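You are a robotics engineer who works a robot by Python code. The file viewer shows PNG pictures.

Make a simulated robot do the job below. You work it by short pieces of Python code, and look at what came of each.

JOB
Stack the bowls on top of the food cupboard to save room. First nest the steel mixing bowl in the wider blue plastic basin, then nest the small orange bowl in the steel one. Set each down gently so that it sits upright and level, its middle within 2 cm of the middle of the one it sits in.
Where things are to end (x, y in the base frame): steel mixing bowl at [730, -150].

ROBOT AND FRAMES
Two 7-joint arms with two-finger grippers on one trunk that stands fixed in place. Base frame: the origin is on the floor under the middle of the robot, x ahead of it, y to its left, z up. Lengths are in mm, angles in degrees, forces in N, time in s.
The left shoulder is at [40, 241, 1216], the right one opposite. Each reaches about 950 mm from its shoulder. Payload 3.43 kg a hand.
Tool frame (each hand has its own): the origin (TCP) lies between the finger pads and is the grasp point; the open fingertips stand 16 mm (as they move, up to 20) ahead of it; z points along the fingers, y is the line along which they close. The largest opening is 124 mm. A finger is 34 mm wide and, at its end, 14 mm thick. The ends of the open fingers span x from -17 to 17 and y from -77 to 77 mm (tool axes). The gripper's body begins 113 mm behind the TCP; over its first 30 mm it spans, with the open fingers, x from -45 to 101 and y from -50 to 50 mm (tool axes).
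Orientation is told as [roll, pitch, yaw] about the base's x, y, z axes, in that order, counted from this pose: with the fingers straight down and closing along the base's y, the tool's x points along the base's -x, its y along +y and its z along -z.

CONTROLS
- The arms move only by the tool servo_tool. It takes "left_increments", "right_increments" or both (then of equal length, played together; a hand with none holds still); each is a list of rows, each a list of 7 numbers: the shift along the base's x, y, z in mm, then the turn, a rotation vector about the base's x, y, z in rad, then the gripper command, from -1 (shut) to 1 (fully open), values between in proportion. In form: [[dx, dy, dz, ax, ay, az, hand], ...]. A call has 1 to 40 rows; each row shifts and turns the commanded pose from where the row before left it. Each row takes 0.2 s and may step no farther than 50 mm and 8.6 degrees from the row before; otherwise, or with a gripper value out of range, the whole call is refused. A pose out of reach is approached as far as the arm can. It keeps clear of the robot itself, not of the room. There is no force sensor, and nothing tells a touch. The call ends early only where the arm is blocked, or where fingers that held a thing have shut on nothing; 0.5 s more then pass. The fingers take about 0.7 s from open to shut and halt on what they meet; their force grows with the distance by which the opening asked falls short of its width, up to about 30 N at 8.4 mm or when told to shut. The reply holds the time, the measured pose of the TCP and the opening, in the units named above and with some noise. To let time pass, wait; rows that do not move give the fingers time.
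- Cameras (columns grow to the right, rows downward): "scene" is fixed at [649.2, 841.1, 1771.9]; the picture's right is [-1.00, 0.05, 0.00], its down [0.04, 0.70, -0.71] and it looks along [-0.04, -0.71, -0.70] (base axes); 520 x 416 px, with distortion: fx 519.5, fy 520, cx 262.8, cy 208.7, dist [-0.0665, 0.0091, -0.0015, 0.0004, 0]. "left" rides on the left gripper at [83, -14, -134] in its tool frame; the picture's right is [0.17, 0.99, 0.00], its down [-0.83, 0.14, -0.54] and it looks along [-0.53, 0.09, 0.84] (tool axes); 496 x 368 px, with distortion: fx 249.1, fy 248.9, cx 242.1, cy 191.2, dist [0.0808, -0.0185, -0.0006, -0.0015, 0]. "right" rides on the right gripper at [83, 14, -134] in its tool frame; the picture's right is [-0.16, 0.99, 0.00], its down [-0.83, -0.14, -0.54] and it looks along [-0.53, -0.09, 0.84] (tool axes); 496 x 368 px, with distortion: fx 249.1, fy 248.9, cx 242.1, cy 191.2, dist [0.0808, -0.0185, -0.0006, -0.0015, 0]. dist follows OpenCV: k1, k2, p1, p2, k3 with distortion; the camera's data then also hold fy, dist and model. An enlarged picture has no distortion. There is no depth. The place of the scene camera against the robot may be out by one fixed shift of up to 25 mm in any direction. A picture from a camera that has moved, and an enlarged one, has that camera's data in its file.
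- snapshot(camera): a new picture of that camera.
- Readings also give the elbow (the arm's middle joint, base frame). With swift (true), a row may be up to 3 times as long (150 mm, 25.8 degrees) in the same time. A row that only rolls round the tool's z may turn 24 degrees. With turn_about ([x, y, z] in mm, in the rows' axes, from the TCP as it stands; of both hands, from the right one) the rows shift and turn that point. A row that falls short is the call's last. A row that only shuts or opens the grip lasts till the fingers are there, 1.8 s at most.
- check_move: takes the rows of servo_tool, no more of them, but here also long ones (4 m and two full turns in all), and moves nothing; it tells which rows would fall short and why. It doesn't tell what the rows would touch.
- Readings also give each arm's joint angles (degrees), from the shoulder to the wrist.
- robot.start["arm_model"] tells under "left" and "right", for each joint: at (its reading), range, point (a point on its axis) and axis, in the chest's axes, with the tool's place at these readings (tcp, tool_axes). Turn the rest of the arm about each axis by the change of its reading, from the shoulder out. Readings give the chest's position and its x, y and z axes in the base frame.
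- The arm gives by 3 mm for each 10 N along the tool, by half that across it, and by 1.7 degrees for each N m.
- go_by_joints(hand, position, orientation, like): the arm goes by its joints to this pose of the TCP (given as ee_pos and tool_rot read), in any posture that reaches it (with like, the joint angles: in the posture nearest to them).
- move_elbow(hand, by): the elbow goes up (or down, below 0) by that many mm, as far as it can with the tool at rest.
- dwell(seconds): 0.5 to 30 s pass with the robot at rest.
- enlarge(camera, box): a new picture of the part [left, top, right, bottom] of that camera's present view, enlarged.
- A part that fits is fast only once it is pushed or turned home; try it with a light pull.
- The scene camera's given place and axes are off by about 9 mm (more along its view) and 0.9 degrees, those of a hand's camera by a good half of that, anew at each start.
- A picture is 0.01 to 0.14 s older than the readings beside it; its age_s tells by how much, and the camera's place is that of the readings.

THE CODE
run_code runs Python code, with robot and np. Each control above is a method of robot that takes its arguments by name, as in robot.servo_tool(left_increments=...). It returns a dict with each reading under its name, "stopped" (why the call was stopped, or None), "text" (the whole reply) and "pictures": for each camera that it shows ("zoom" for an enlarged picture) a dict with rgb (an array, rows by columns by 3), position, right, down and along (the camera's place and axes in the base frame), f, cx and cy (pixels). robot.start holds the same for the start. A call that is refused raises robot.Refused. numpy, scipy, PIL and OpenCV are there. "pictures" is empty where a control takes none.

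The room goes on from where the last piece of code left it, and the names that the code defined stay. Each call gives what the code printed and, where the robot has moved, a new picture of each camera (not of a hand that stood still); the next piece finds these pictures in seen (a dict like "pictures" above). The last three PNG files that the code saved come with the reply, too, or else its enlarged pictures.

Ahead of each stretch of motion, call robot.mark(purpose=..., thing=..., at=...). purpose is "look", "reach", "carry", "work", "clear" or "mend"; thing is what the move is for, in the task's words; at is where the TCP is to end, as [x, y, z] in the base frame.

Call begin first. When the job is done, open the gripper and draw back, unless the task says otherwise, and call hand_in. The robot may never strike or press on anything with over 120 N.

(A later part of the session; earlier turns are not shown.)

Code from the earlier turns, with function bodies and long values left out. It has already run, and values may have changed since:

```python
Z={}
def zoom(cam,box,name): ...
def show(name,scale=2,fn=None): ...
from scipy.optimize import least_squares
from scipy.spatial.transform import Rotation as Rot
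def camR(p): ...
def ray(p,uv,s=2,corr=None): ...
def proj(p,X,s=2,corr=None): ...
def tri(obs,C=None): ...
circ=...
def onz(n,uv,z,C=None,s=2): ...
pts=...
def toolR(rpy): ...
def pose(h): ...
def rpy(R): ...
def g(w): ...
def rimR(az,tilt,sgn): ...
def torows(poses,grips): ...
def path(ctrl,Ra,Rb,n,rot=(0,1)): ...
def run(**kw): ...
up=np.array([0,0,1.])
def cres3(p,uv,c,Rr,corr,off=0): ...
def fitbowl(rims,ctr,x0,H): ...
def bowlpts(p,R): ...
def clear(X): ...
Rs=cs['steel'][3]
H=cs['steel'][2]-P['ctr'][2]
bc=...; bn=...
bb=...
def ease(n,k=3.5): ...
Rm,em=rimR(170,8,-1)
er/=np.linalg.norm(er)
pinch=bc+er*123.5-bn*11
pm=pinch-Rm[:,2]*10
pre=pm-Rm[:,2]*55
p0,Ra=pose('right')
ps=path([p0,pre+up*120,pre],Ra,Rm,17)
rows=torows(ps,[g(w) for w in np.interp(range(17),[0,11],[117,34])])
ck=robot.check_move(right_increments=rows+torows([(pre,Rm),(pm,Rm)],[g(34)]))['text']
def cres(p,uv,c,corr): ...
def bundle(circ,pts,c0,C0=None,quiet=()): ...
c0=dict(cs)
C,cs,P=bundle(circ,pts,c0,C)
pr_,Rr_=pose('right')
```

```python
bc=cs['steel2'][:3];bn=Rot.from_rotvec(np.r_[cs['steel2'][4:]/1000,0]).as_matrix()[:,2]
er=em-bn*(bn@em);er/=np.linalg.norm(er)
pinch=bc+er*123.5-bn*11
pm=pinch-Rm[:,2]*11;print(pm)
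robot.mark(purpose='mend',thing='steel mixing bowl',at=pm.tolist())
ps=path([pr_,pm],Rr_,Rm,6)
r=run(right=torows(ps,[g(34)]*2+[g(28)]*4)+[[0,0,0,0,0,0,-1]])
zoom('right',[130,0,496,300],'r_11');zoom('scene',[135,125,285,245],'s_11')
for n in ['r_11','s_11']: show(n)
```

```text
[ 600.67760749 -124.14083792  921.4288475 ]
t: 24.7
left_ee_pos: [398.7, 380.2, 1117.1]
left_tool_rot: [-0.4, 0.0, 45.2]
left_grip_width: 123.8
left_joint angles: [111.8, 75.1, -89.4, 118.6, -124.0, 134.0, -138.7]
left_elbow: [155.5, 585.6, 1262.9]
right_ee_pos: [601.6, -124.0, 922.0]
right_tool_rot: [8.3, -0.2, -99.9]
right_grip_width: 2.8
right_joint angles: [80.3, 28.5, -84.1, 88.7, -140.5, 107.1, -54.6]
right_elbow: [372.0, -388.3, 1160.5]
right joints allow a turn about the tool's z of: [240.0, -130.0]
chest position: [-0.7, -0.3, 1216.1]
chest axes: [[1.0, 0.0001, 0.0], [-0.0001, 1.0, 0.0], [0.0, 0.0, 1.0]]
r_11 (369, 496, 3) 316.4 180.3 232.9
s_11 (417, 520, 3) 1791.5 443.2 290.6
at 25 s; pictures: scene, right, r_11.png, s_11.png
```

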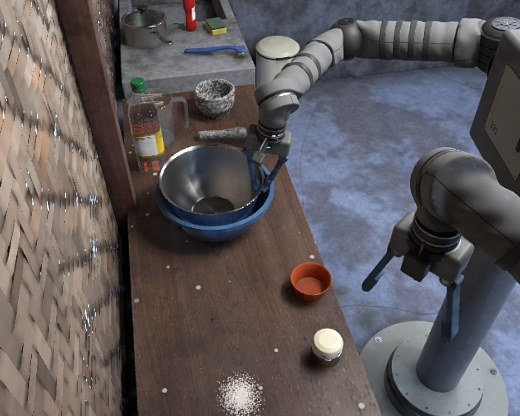

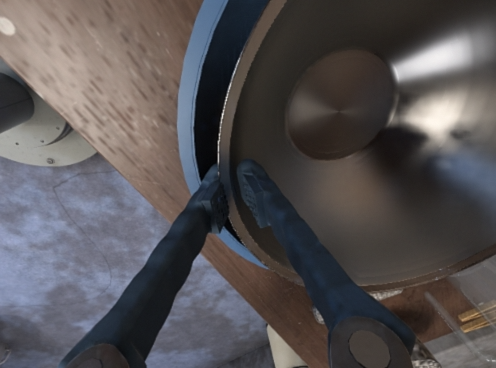

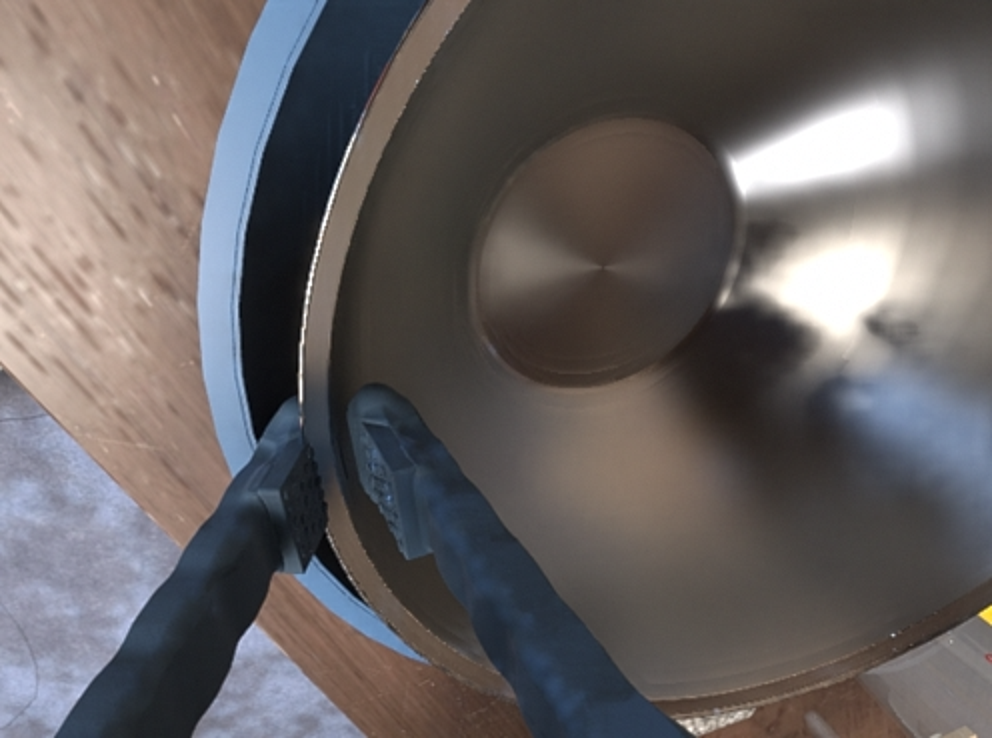

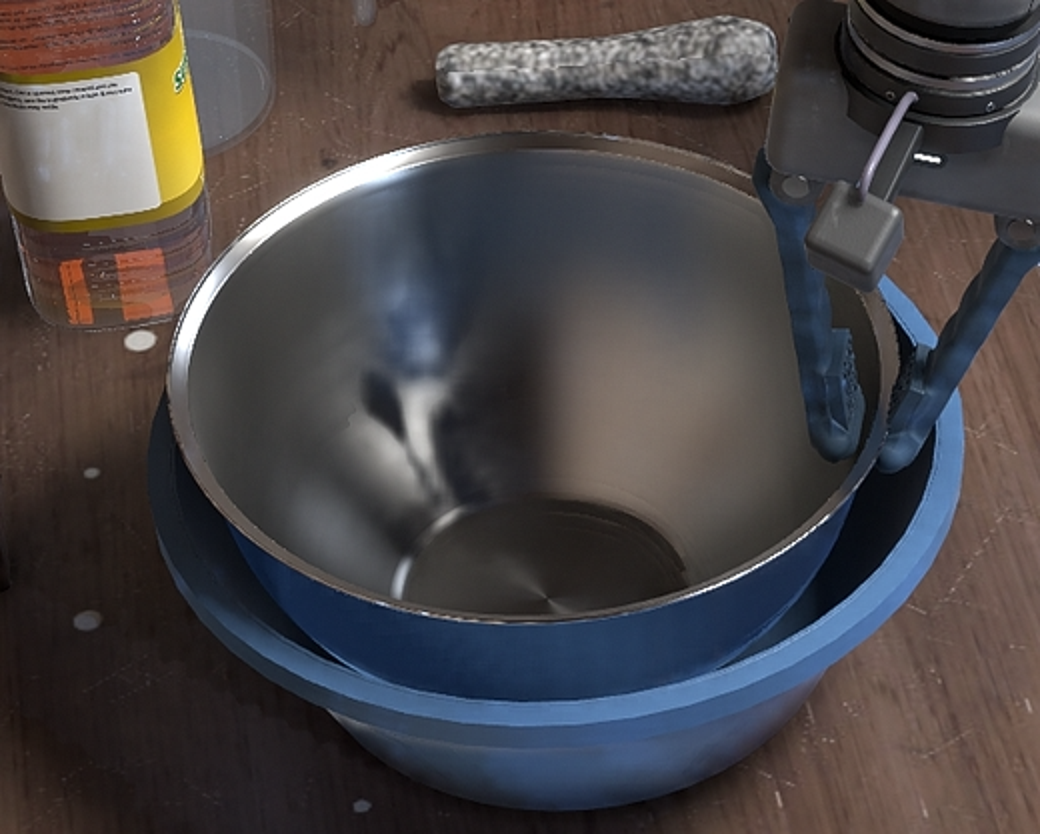

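```python
Rs=cs['steel'][3];H=122.5
bc,bn=fitbowl([('s_11',[(166,385),(185,305),(240,232),(330,173),(440,140),(550,131),(660,143),(750,177),(900,370),(850,503),(790,556),(700,598),(520,624),(380,604),(270,552),(200,480)],Rs,0),
('r_11',[(425,4),(370,100),(327,200),(303,300),(298,400),(335,550),(380,620),(440,672),(700,718),(780,702),(880,668),(985,613)],Rs,0),
('r_11',[(469,4),(408,100),(363,200),(336,300),(330,400),(350,515),(400,597),(470,659),(690,699),(780,685),(900,642)],123.1,-3.9)],[('s_11',(548,598)),('r_11',(603,268))],bc,H)
print('base',bc-bn*H)
bb,bbn=fitbowl([('s_11',[(936,430),(918,510),(860,588),(760,655),(640,692),(540,699),(420,688),(300,645),(220,581),(178,510)],136.8,0),('r_11',[(318,4),(272,100),(244,200),(233,300),(241,400),(320,577),(400,644)],136.8,0)],[],bb,0)
```

```text
rim centre [ 719.9 -145.9  927.6] normal [-0.041  0.025  0.999] tilt 2.8 rms 2.9
base [ 724.99480919 -148.9877532   805.19843218]
rim centre [ 713.9 -140.1  904.8] normal [-0.002  0.034  0.999] tilt 1.9 rms 1.9
at 25 s; pictures: none, as the robot has not moved
```

```python
pr_,Rr_=pose('right')
tg=pr_+[21,-11,5]
robot.mark(purpose='mend',thing='steel mixing bowl',at=tg.tolist())
ps=path([pr_,pr_+[3,-1.5,5],tg],Rr_,Rr_,6)
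r=run(right=torows(ps,[-1]*6))
zoom('right',[130,0,496,300],'r_12');zoom('scene',[135,125,285,245],'s_12')
for n in ['r_12','s_12']: show(n)
```

```text
t: 26.1
left_ee_pos: [398.6, 380.2, 1117.2]
left_tool_rot: [-0.4, 0.0, 45.2]
left_grip_width: 123.8
left_joint angles: [111.8, 75.1, -89.4, 118.6, -124.0, 134.0, -138.7]
left_elbow: [155.5, 585.6, 1262.9]
right_ee_pos: [621.4, -133.6, 926.7]
right_tool_rot: [8.3, 0.0, -99.7]
right_grip_width: 2.3
right_joint angles: [81.2, 28.2, -84.0, 84.5, -139.1, 106.2, -58.0]
right_elbow: [374.2, -389.5, 1167.8]
right joints allow a turn about the tool's z of: [240.0, -120.0]
chest position: [-0.8, -0.2, 1216.1]
chest axes: [[1.0, 0.0, 0.0001], [0.0, 1.0, -0.0001], [-0.0001, 0.0001, 1.0]]
r_12 (369, 496, 3) 316.4 180.3 232.9
s_12 (417, 520, 3) 1791.5 443.2 290.6
at 26 s; pictures: scene, right, r_12.png, s_12.png
```

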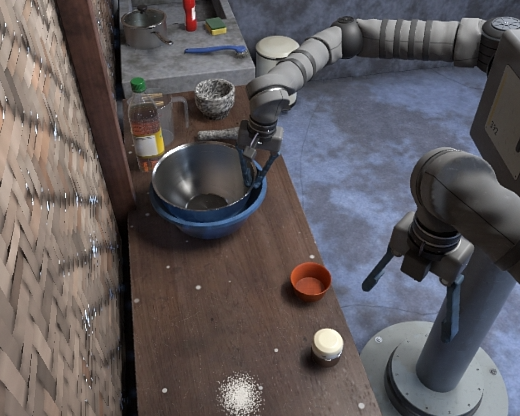

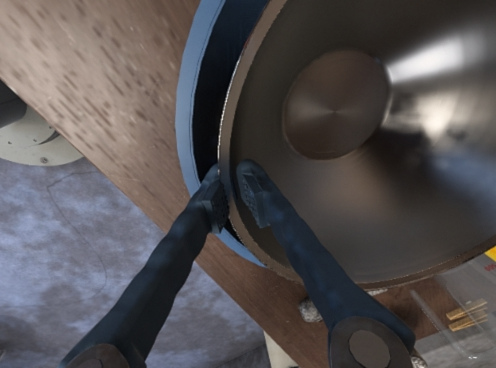

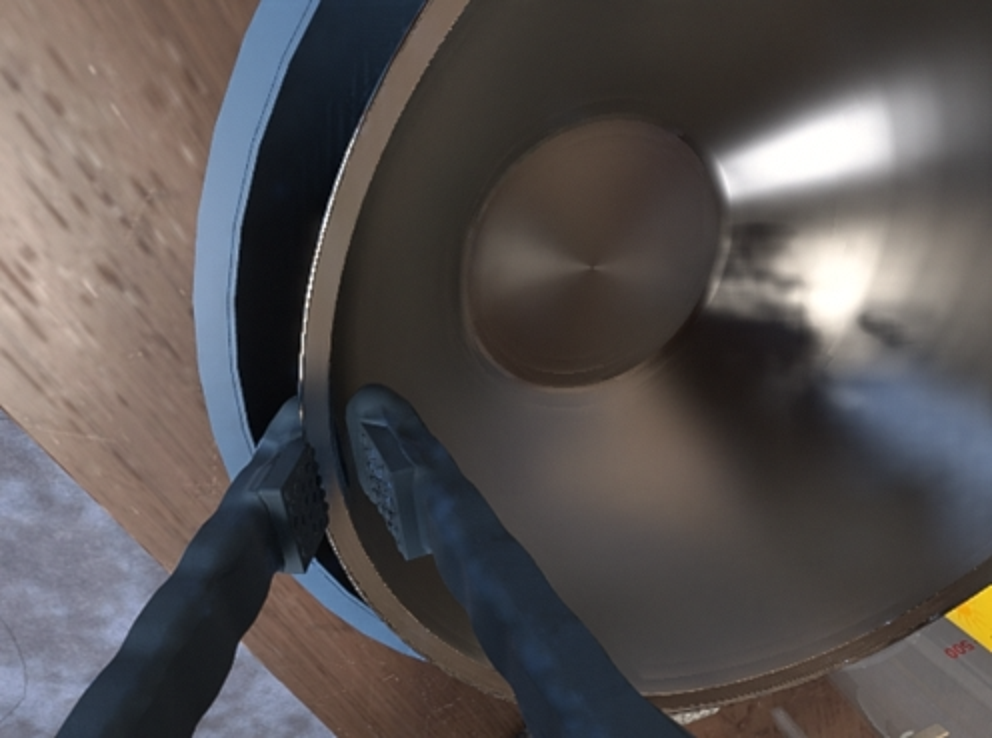

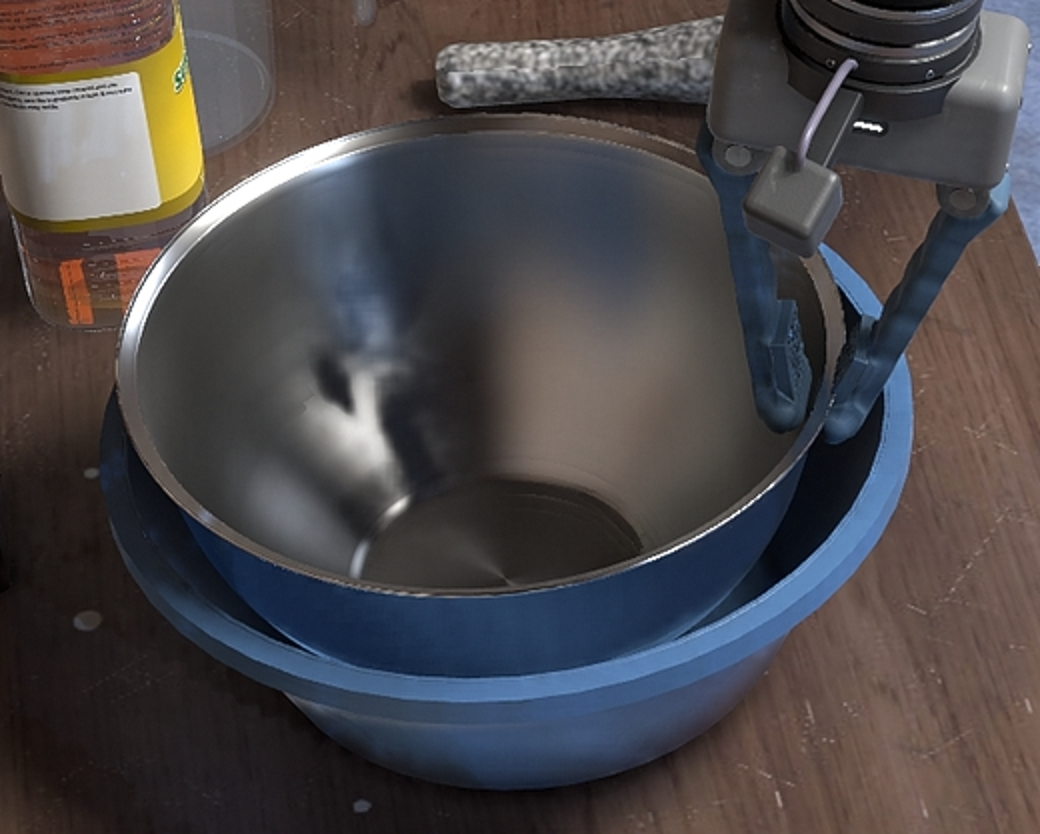

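```python
bc,bn=fitbowl([('s_12',[(115,370),(135,292),(190,217),(280,155),(400,119),(500,112),(600,121),(690,148),(845,340),(805,455),(750,515),(660,564),(480,596),(340,579),(230,533),(150,460)],Rs,0),
('r_12',[(426,4),(371,100),(329,200),(305,300),(299,400),(335,550),(380,620),(440,672),(700,713),(780,695),(880,654),(985,592)],Rs,0),
('r_12',[(469,4),(408,100),(363,200),(338,300),(330,400),(350,515),(400,597),(470,659),(690,694),(780,677),(900,628)],123.1,-3.9)],[('s_12',(507,579)),('r_12',(592,268))],bc+[20,-10,0],H)
print('base',bc-bn*H)
def fitxy(obs,z,R_,x0):
    s=least_squares(lambda c:np.concatenate([cres3(Z[n],uv,np.r_[c,z,0,0],R_,C[n[0]]) for n,uv in obs]),x0,loss='soft_l1',f_scale=2);print(s.x.round(1),np.sqrt(np.mean(s.fun**2)).round(1));return s.x
bxy=fitxy([('s_12',[(885,410),(868,487),(815,563),(720,630),(600,668),(500,677),(380,667),(260,625),(180,565),(135,490)]),('r_12',[(312,4),(266,100),(239,200),(229,300),(237,400),(320,577),(400,643)])],899,136.8,[733,-151])
```

```text
rim centre [ 739.7 -156.2  930. ] normal [-0.02   0.015  1.   ] tilt 1.4 rms 4.5
base [ 742.22246498 -158.00645764  807.53199434]
[ 730.5 -152.5] 3.3
at 26 s; pictures: none, as the robot has not moved
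```

```python
pr_,Rr_=pose('right')
tg=pr_+[-10.5,4.5,-1]
robot.mark(purpose='mend',thing='steel mixing bowl',at=tg.tolist())
ps=path([pr_,pr_+[-9,4,1],tg],Rr_,Rr_,4)
r=run(right=torows(ps,[-1]*4))
zoom('right',[130,0,496,300],'r_13');zoom('scene',[135,125,285,245],'s_13')
for n in ['r_13','s_13']: show(n)
```

```text
t: 27.3
left_ee_pos: [398.7, 380.2, 1117.2]
left_tool_rot: [-0.4, 0.0, 45.2]
left_grip_width: 123.8
left_joint angles: [111.8, 75.1, -89.4, 118.6, -124.0, 134.0, -138.7]
left_elbow: [155.5, 585.6, 1262.9]
right_ee_pos: [612.6, -131.9, 924.1]
right_tool_rot: [8.1, 0.0, -100.1]
right_grip_width: 2.8
right_joint angles: [81.0, 28.5, -84.2, 86.6, -139.5, 106.6, -56.1]
right_elbow: [373.4, -389.6, 1162.8]
right joints allow a turn about the tool's z of: [240.0, -130.0]
chest position: [-0.7, -0.3, 1216.1]
chest axes: [[1.0, 0.0, 0.0], [0.0, 1.0, 0.0], [0.0, 0.0, 1.0]]
r_13 (369, 496, 3) 316.4 180.3 232.9
s_13 (417, 520, 3) 1791.5 443.2 290.6
at 27 s; pictures: scene, right, r_13.png, s_13.png
```

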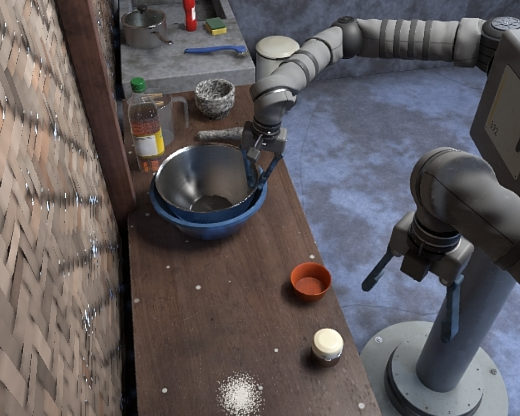

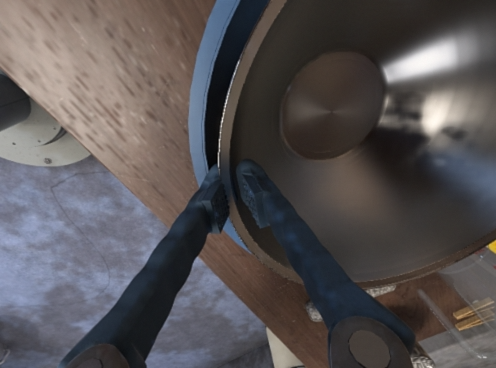

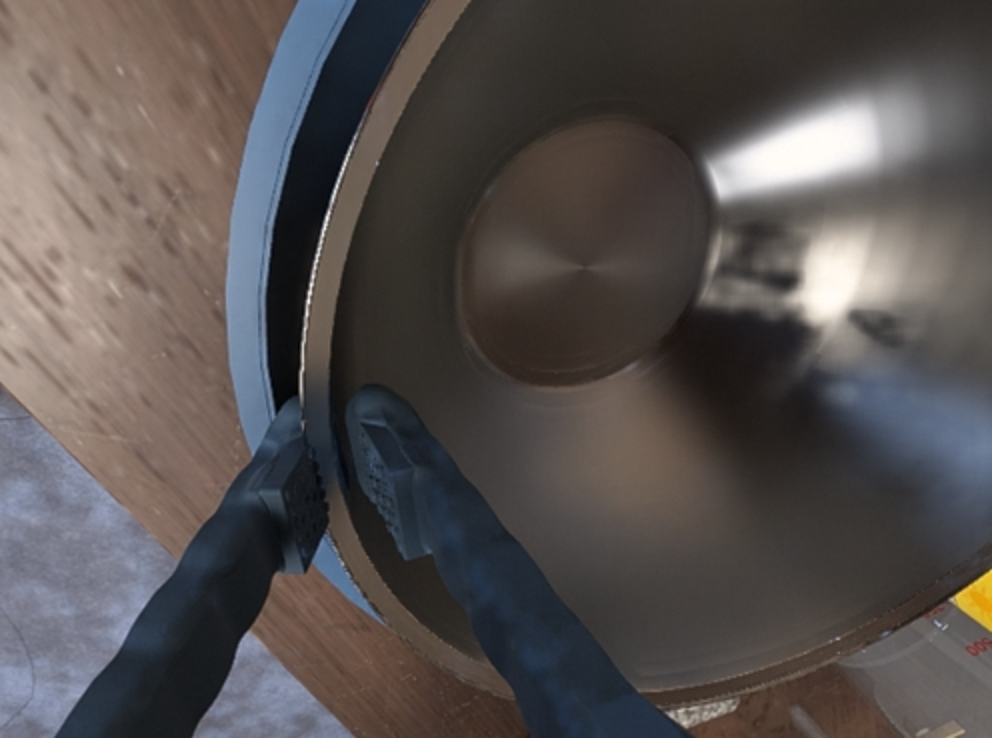

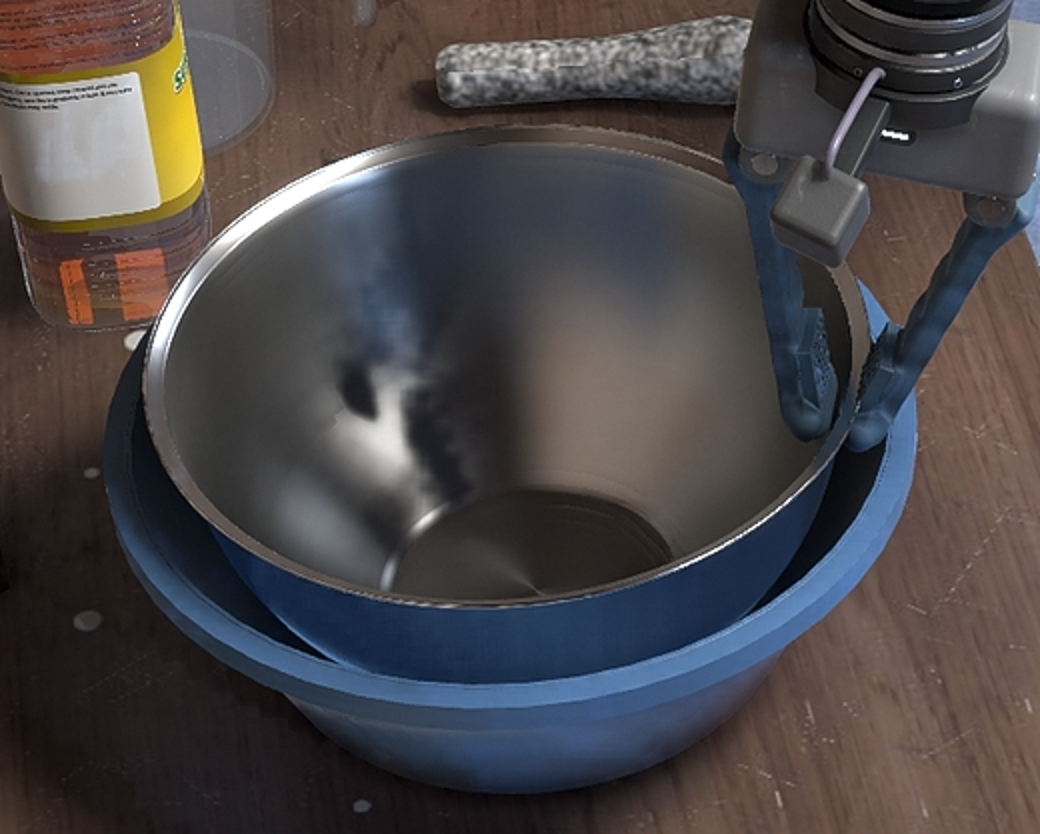

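```python
bc,bn=fitbowl([('s_13',[(143,385),(163,305),(215,234),(300,172),(420,134),(530,124),(630,131),(715,158),(870,340),(830,462),(770,527),(680,574),(490,606),(360,590),(250,544),(175,470)],Rs,0),
('r_13',[(427,4),(371,100),(329,200),(305,300),(299,400),(335,550),(380,620),(440,672),(700,708),(780,688),(880,645),(985,575)],Rs,0),
('r_13',[(469,4),(408,100),(363,200),(338,300),(330,400),(350,515),(400,597),(470,659),(690,690),(780,671),(900,617)],123.1,-3.9)],[('s_13',(539,591)),('r_13',(584,268))],bc+[-9,3,-3],H)
print('base',bc-bn*H)
bxy=fitxy([('s_13',[(871,490),(818,566),(723,633),(603,672),(503,681),(383,671),(263,629),(183,568),(138,493)]),('r_13',[(347,4),(300,100),(272,200),(259,300),(267,400),(337,577)])],899,136.8,bxy)
if bn[2]>np.cos(np.radians(1.6)) and np.linalg.norm(bc[:2]-bxy)<6:
    robot.mark(purpose='clear',thing='steel mixing bowl',at=pose('right')[0].tolist())
    r=run(right=[[0,0,0,0,0,0,g(26)]])
    zoom('right',[130,0,496,300],'r_14');zoom('scene',[135,125,285,245],'s_14')
    for n in ['r_14','s_14']: show(n)
```

```text
rim centre [ 730.3 -153.5  926.8] normal [0.003 0.009 1.   ] tilt 0.5 rms 4.2
base [ 729.86665217 -154.58870531  804.3420125 ]
[ 729.3 -150.9] 3.2
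t: 28.1
left_ee_pos: [398.7, 380.2, 1117.1]
left_tool_rot: [-0.4, 0.0, 45.2]
left_grip_width: 123.8
left_joint angles: [111.8, 75.1, -89.4, 118.6, -124.0, 134.0, -138.7]
left_elbow: [155.5, 585.6, 1262.9]
right_ee_pos: [612.4, -131.6, 923.9]
right_tool_rot: [7.7, -0.2, -100.1]
right_grip_width: 26.0
right_joint angles: [81.0, 28.4, -84.2, 86.2, -139.1, 106.9, -56.5]
right_elbow: [373.4, -388.1, 1166.3]
right joints allow a turn about the tool's z of: [240.0, -130.0]
chest position: [-0.7, -0.3, 1216.1]
chest axes: [[1.0, 0.0, 0.0], [0.0, 1.0, 0.0], [0.0, 0.0, 1.0]]
r_14 (369, 496, 3) 316.4 180.3 232.9
s_14 (417, 520, 3) 1791.5 443.2 290.6
at 28 s; pictures: scene, right, r_14.png, s_14.png
```

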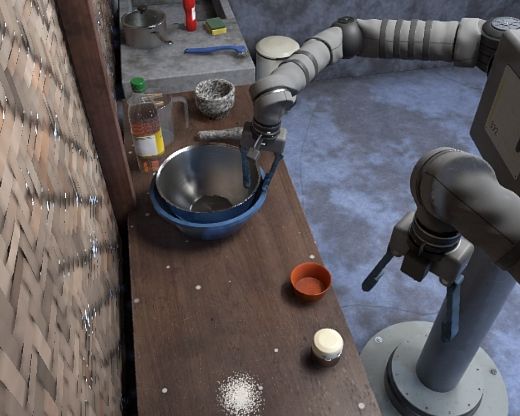

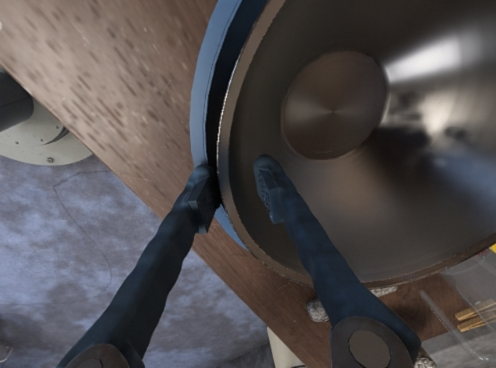

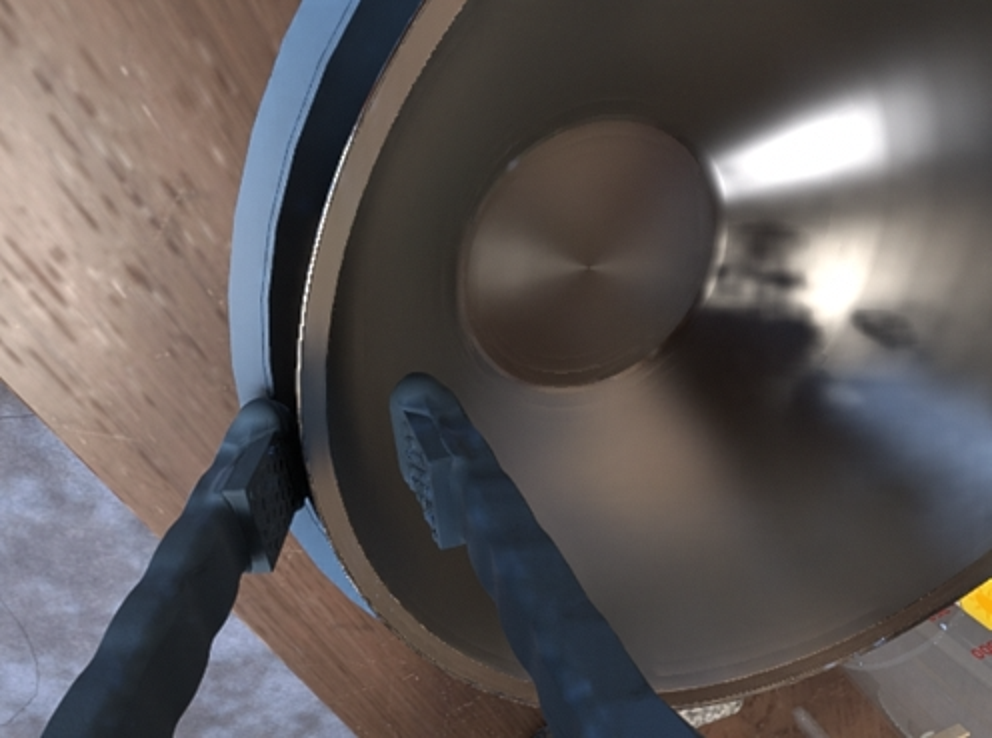

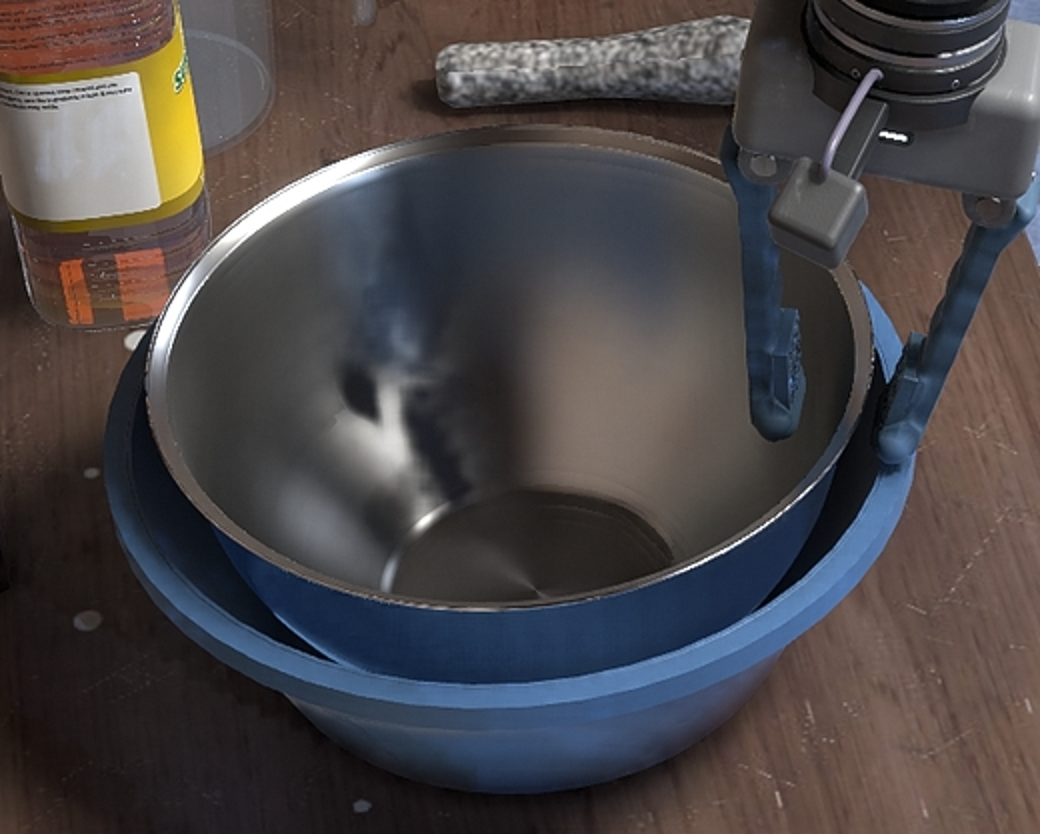

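```python
def acrossR(yaw,tilt):
    Rb=toolR([0,0,yaw]);x=Rb[:,0];y=Rb[:,1];t=np.radians(tilt)
    z=-up*np.cos(t)+x*np.sin(t);return np.stack([np.cross(y,z),y,z],1)
Ro=acrossR(-140,12)
oc=cs['or'][:3].copy();po=oc+Ro[:,2]*3
pre=po-Ro[:,2]*55
pr_,Rr_=pose('right')
pf=po+[730-oc[0],-153-oc[1],7]
print(robot.check_move(right_increments=torows([(pr_,Rr_),(pr_+up*50,Rr_),(pre,Ro),(po,Ro),(po+up*160,Ro),(pf+up*155,Ro),(pf,Ro)],[g(100)]*6))['text'])
ps=path([pr_,pr_-Rr_[:,2]*35+[-3,0,0],pr_-Rr_[:,2]*75+[-6,0,0],pre-Ro[:,2]*90,pre],Rr_,Ro,16,rot=(.12,.9))
w=[26,26,32,44,58,72,86,100,112]+[116]*7
rows=torows(ps,[g(x) for x in w]);print(np.array([q[0] for q in ps]).round())
ck=robot.check_move(right_increments=rows)['text'];print(ck)
if ck=='every row is in reach':
    robot.mark(purpose='reach',thing='small orange bowl',at=po.tolist())
    r=run(right=rows)
    zoom('right',[90,60,400,290],'r_15');zoom('scene',[135,125,285,245],'s_15');zoom('scene',[265,215,365,310],'s_15o')
    for n in ['r_15','s_15','s_15o']: show(n)
```

```text
every row is in reach
[[ 612. -132.  924.]
 [ 611. -131.  928.]
 [ 609. -131.  940.]
 [ 604. -131.  961.]
 [ 596. -124.  986.]
 [ 581.  -99.  991.]
 [ 566.  -73.  992.]
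 [ 552.  -47.  992.]
 [ 538.  -21.  990.]
 [ 524.    4.  987.]
 [ 511.   30.  981.]
 [ 500.   55.  970.]
 [ 492.   78.  953.]
 [ 488.   94.  929.]
 [ 488.  102.  910.]
 [ 490.  105.  898.]
 [ 490.  105.  893.]]
every row is in reach
t: 31.8
left_ee_pos: [398.7, 380.2, 1117.1]
left_tool_rot: [-0.4, 0.0, 45.2]
left_grip_width: 123.8
left_joint angles: [111.8, 75.1, -89.4, 118.6, -124.0, 134.0, -138.7]
left_elbow: [155.5, 585.6, 1262.9]
right_ee_pos: [489.2, 107.2, 894.5]
right_tool_rot: [0.0, 12.1, -139.9]
right_grip_width: 115.7
right_joint angles: [76.1, 7.2, -86.9, 93.8, -143.6, 100.9, 15.1]
right_elbow: [394.7, -256.6, 1127.8]
right joints allow a turn about the tool's z of: [170.0, -210.0]
chest position: [-0.7, -0.3, 1216.1]
chest axes: [[1.0, 0.0, 0.0], [0.0, 1.0, 0.0], [0.0, 0.0, 1.0]]
r_15 (369, 496, 3) 405.9 242.8 209.4
s_15 (417, 520, 3) 1791.5 443.2 290.6
s_15o (417, 520, 3) 2267.8 30.8 -27.5
at 32 s; pictures: scene, right, r_15.png, s_15.png, s_15o.png
```

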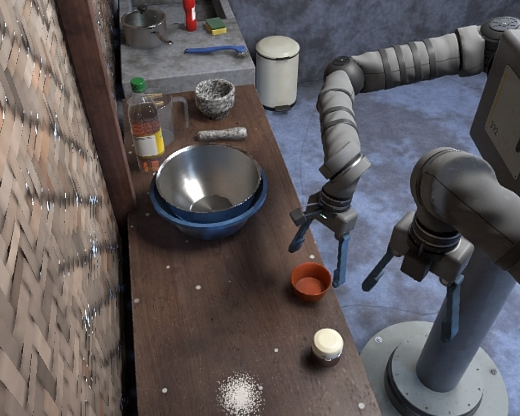

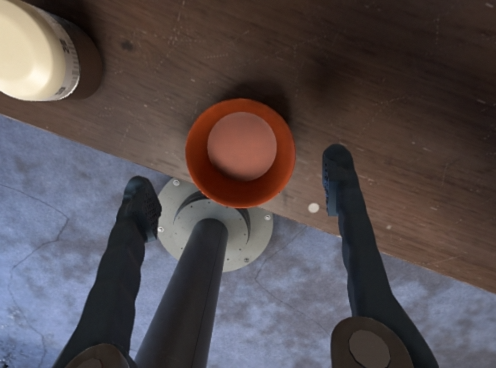

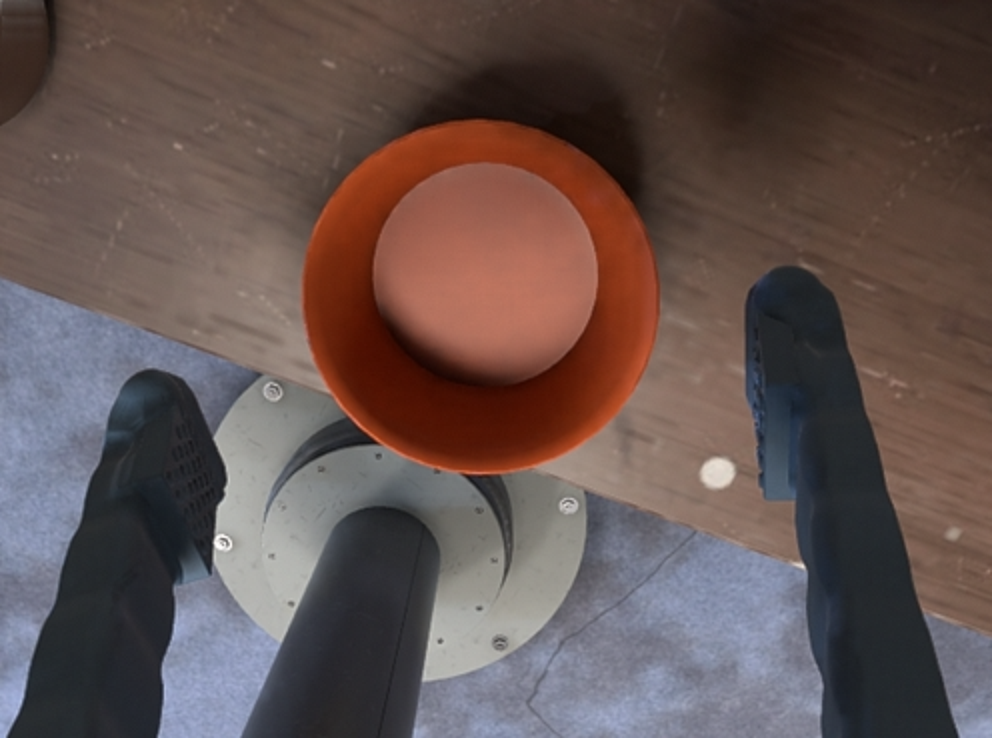

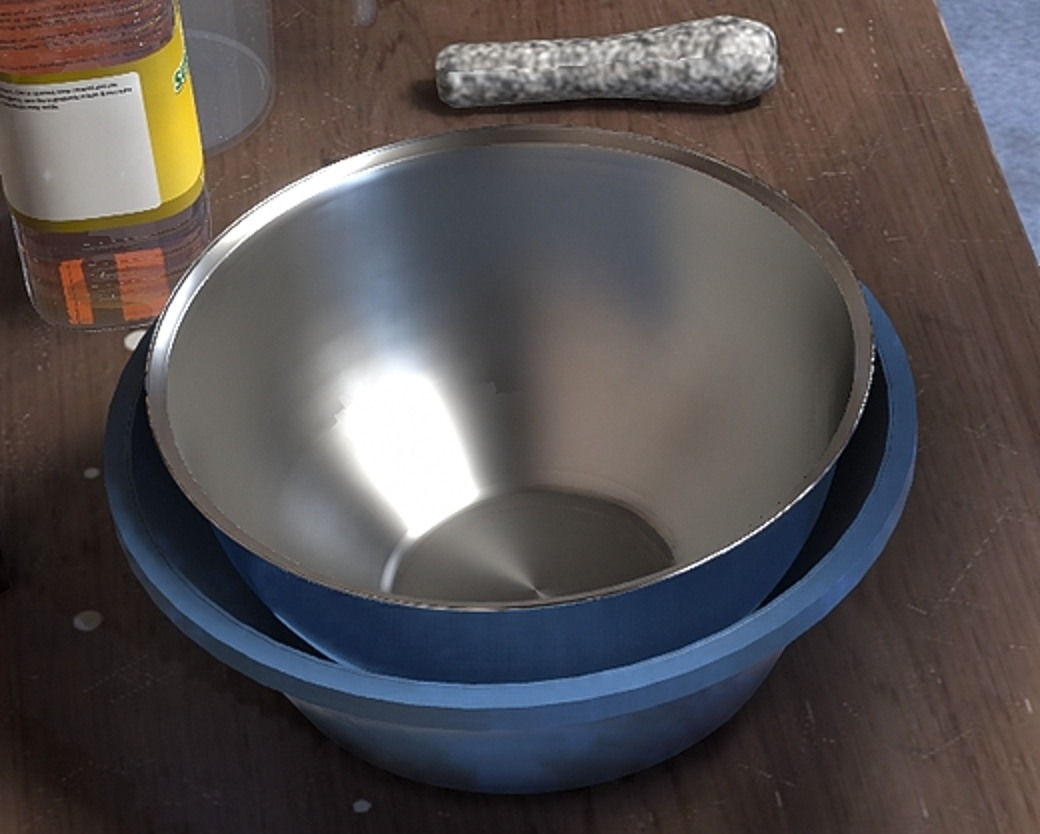

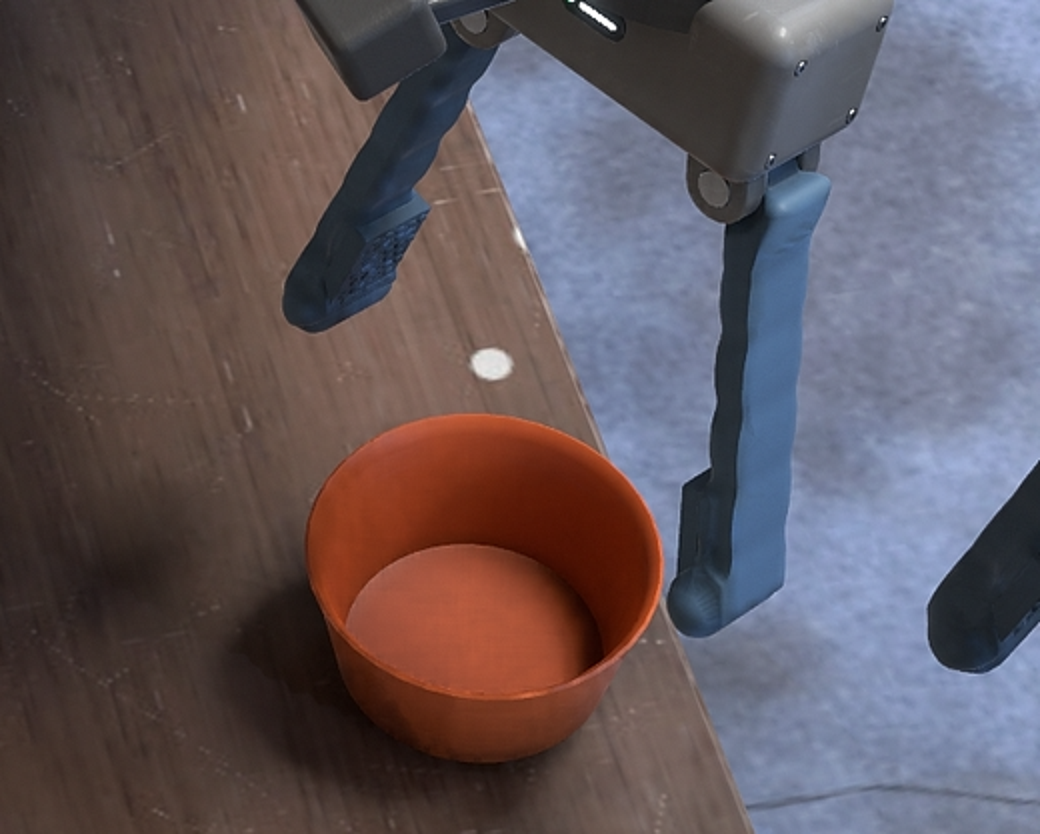

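```python
uv=[(303,295),(320,217),(380,149),(480,119),(570,143),(635,207),(660,295),(640,380),(580,444),(485,475),(390,450),(325,382)]
s=least_squares(lambda c:cres3(Z['r_15'],uv,np.r_[c,0,0],45.8,C['r']),oc);print(s.x,oc,np.abs(s.fun).max())
print(onz('r_15',[(717,473)],798.3,C))
pr_,Rr_=pose('right')
for o in ([('s_15o',(311,303)),('r_15',(793,300))],[('s_15o',(695,608)),('r_15',(150,405))]):
    X,err=tri(o,C);print((Rr_.T@(X-pr_)).round(1),err)
oc2=np.r_[s.x[:2],(s.x[2]+oc[2])/2]
if np.linalg.norm(oc2-oc)<5:
    po=oc2+Ro[:,2]*3
    robot.mark(purpose='reach',thing='small orange bowl',at=po.tolist())
    ps=path([pr_,po],Rr_,Ro,5)
    r=run(right=torows(ps,[g(116)]*5)+[[0,0,0,0,0,0,g(80)]])
    zoom('right',[90,60,400,290],'r_16');zoom('scene',[265,215,365,310],'s_16o')
    for n in ['r_16','s_16o']: show(n)
```

```text
[501.62220679 111.7082666  840.59975746] [498.73858705 112.12242733 842.54309024] 1.3832600715245915
[[485.07289407  13.67649277 798.3       ]]
[12.4 66.6  8.5] [np.float64(1.5), np.float64(1.5)]
[ 11.1 -64.4  10.8] [np.float64(0.9), np.float64(0.9)]
t: 33.8
left_ee_pos: [398.7, 380.2, 1117.1]
left_tool_rot: [-0.4, 0.0, 45.2]
left_grip_width: 123.8
left_joint angles: [111.8, 75.1, -89.4, 118.6, -124.0, 134.0, -138.7]
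left_elbow: [155.5, 585.6, 1262.9]
right_ee_pos: [502.3, 111.3, 838.5]
right_tool_rot: [0.0, 12.1, -139.8]
right_grip_width: 91.7
right_joint angles: [71.2, 5.8, -89.1, 87.8, -145.4, 95.0, 14.2]
right_elbow: [390.1, -250.6, 1098.0]
right joints allow a turn about the tool's z of: [170.0, -210.0]
chest position: [-0.7, -0.3, 1216.1]
chest axes: [[1.0, 0.0, 0.0], [0.0, 1.0, 0.0], [0.0, 0.0, 1.0]]
r_16 (369, 496, 3) 405.9 242.8 209.4
s_16o (417, 520, 3) 2267.8 30.8 -27.5
at 34 s; pictures: scene, right, r_16.png, s_16o.png
```

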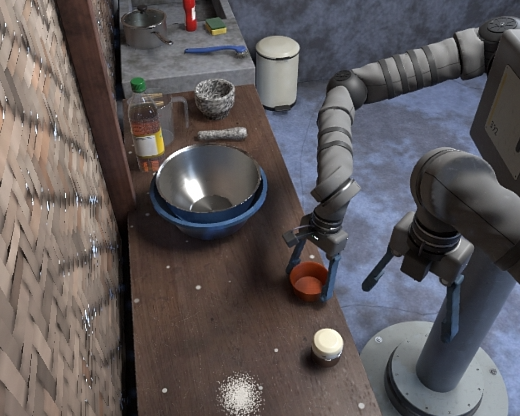

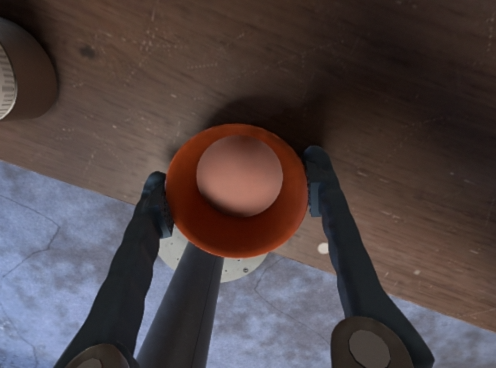

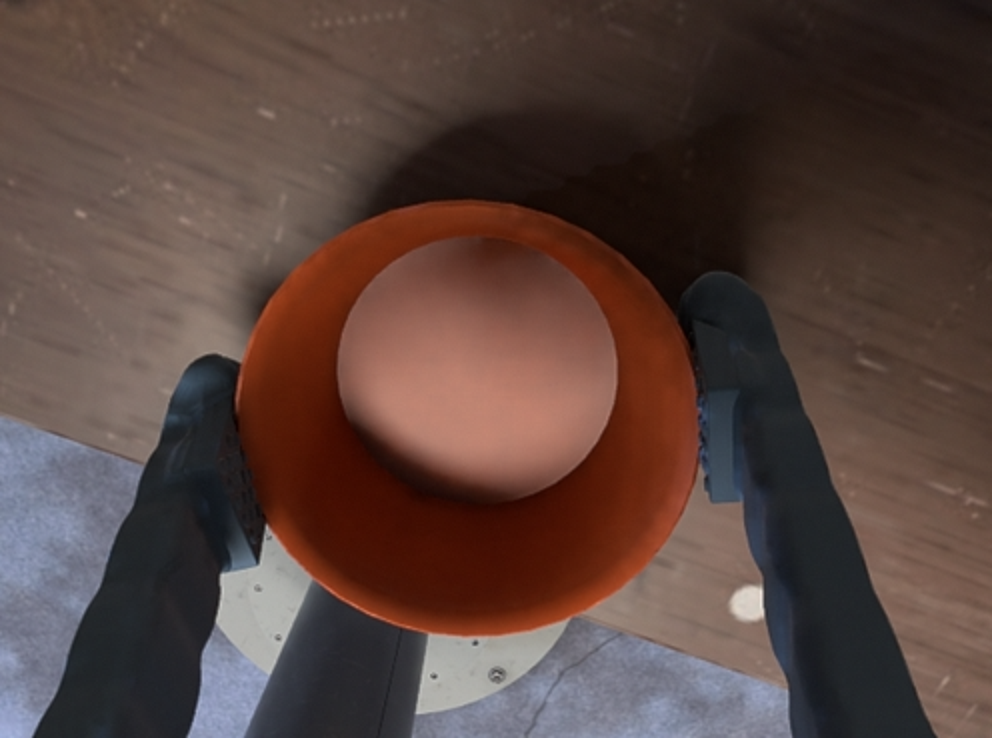

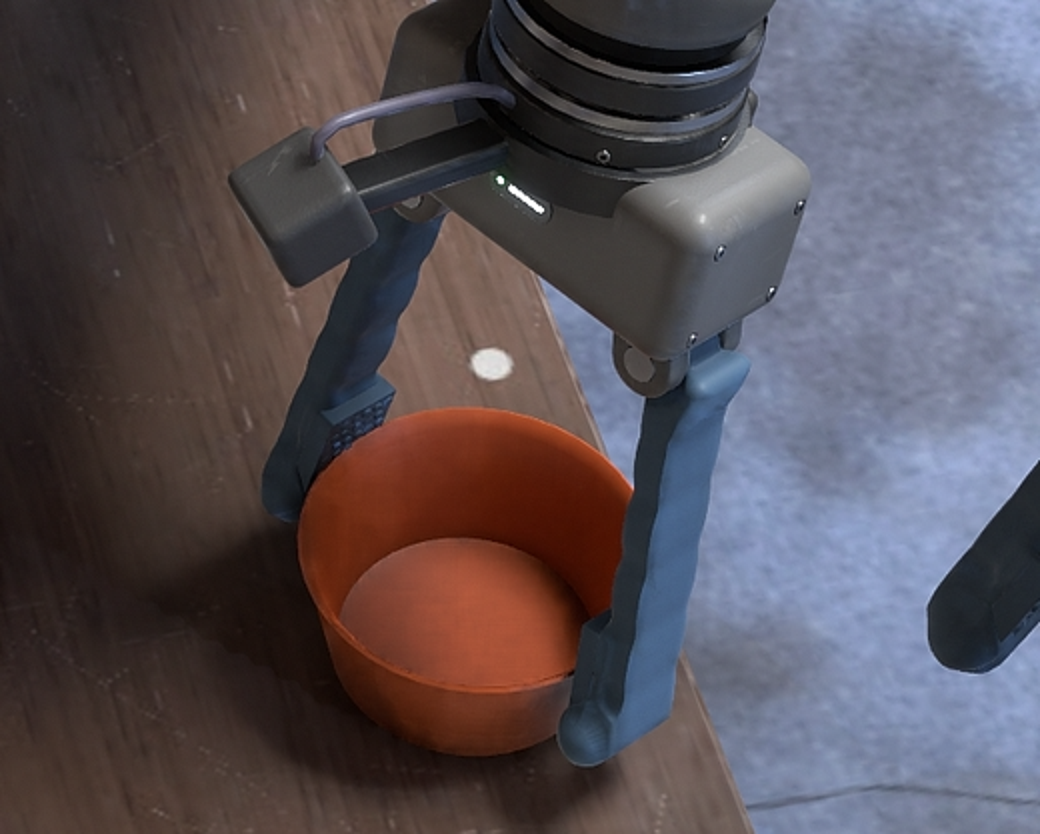

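```python
pr_,Rr_=pose('right');pgo=pr_.copy()
pf=np.array([730.5,-153,pgo[2]+7.5]);hov=pf+up*30
ps=path([pr_,np.r_[pr_[:2],1025],np.r_[hov[:2],1025],hov],Rr_,Rr_,20)
print([(round(np.linalg.norm(q[0][:2]-pf[:2])),round(q[0][2]-41)) for q in ps])
rows=torows(ps,[g(80)]*20)
ck=robot.check_move(right_increments=rows+[[0,0,-30,0,0,0,g(80)]])['text'];print(ck)
if ck=='every row is in reach':
    robot.mark(purpose='carry',thing='small orange bowl',at=pf.tolist())
    r=run(right=rows)
    zoom('right',[90,60,400,290],'r_17');zoom('scene',[135,125,285,245],'s_17')
    Z['r_17f']=r['pictures']['right']
    for n in ['r_17','s_17','r_17f']: show(n)
```

```text
[(349, 798), (349, 802), (349, 817), (347, 841), (340, 873), (328, 905), (310, 933), (285, 955), (255, 971), (223, 980), (190, 984), (156, 984), (123, 980), (90, 972), (60, 958), (34, 937), (15, 910), (4, 878), (1, 854), (0, 840), (0, 835)]
every row is in reach
t: 35.8
left_ee_pos: [398.7, 380.3, 1117.1]
left_tool_rot: [-0.4, 0.0, 45.2]
left_grip_width: 123.8
left_joint angles: [111.8, 75.1, -89.4, 118.6, -124.0, 134.0, -138.7]
left_elbow: [155.5, 585.6, 1262.9]
right_ee_pos: [547.4, 57.7, 999.2]
right_tool_rot: [-0.1, 12.1, -139.8]
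right_grip_width: 80.0
right_joint angles: [86.8, 12.4, -82.1, 89.7, -133.8, 106.0, 2.9]
right_elbow: [402.9, -291.9, 1198.5]
right joints allow a turn about the tool's z of: [180.0, -180.0]
chest position: [-0.7, -0.3, 1216.1]
chest axes: [[1.0, 0.0, 0.0], [0.0, 1.0, 0.0], [0.0, 0.0, 1.0]]
stopped in row 8 (right hand): the held thing left the tool; the commanded pose is now the measured one
r_17 (369, 496, 3) 405.9 242.8 209.4
s_17 (417, 520, 3) 1791.5 443.2 290.6
Traceback (most recent call last):
  File "code36", line 12, in <module>
    Z['r_17f']=r['pictures']['right']
               ~~~~~~~~~~~~~^^^^^^^^^
KeyError: 'right'
at 36 s; pictures: scene, right, 103_zoom.png, 104_zoom.png
```

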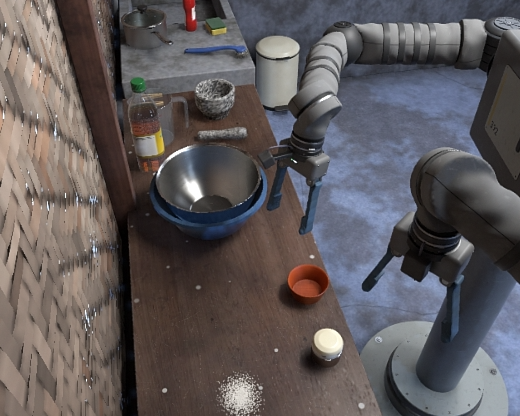

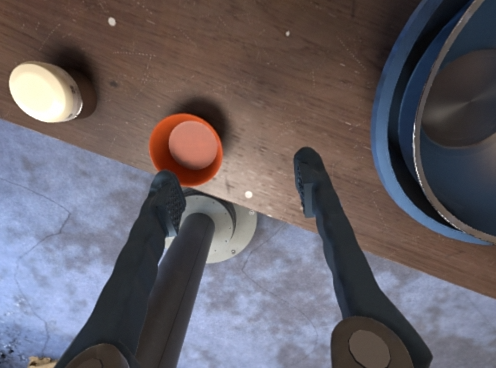

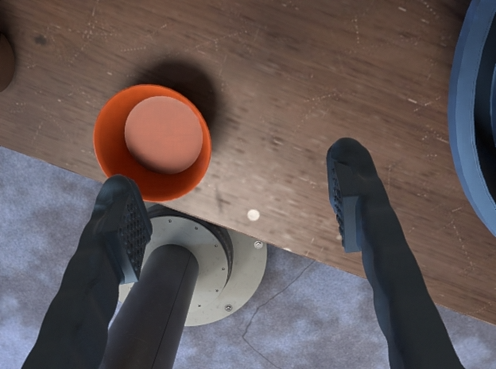

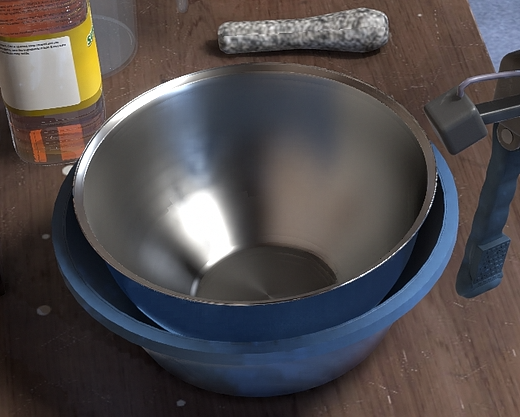

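```python
uv=np.array([(94,140),(104,108),(125,90),(152,83),(180,91),(203,113),(212,145),(203,176),(182,196),(155,202),(101,169)])*2+.5
s=least_squares(lambda c:cres3(Z['r_17'],uv,np.r_[c,0,0],45.8,C['r']),oc);print(s.x,np.abs(s.fun).max())
p11=np.array([601.6,-124,922.]);R11=toolR([8.3,-.2,-99.9])
for nm,uv_,x in [('bulb_o',(893,457),11),('bulb_i',(834,444),11),('pivot_i',(795,187),15),('pivot_o',(1021,234),15),('heel_i',(756,170),10),('body_i',(768,165),20),('body_i_top',(785,30),20)]:
    o,d_=ray(Z['s_11'],uv_,corr=C['s']);o=R11.T@(o-p11);d_=(d_@R11)[0];print(nm,(o+d_*(x-o[0])/d_[0]).round(1))
zoom('scene',[275,245,350,310],'s_or2');zoom('right',[130,95,250,205],'r_or2');show('s_or2');show('r_or2')
```

```text
[508.7325646  116.08376877 842.05355295] 3.080628493318249
bulb_o [ 11.  -11.5  13.6]
bulb_i [11.  10.  12.9]
pivot_i [  15.    38.9 -102.1]
pivot_o [  15.   -37.7 -101.1]
heel_i [  10.    52.7 -101.9]
body_i [  20.    48.6 -113.1]
body_i_top [  20.    50.2 -168.3]
s_or2 (417, 520, 3) 3310.4 -58.3 -231.4
r_or2 (369, 496, 3) 843.5 421.1 322.1
at 36 s; pictures: s_or2.png, r_or2.png
```

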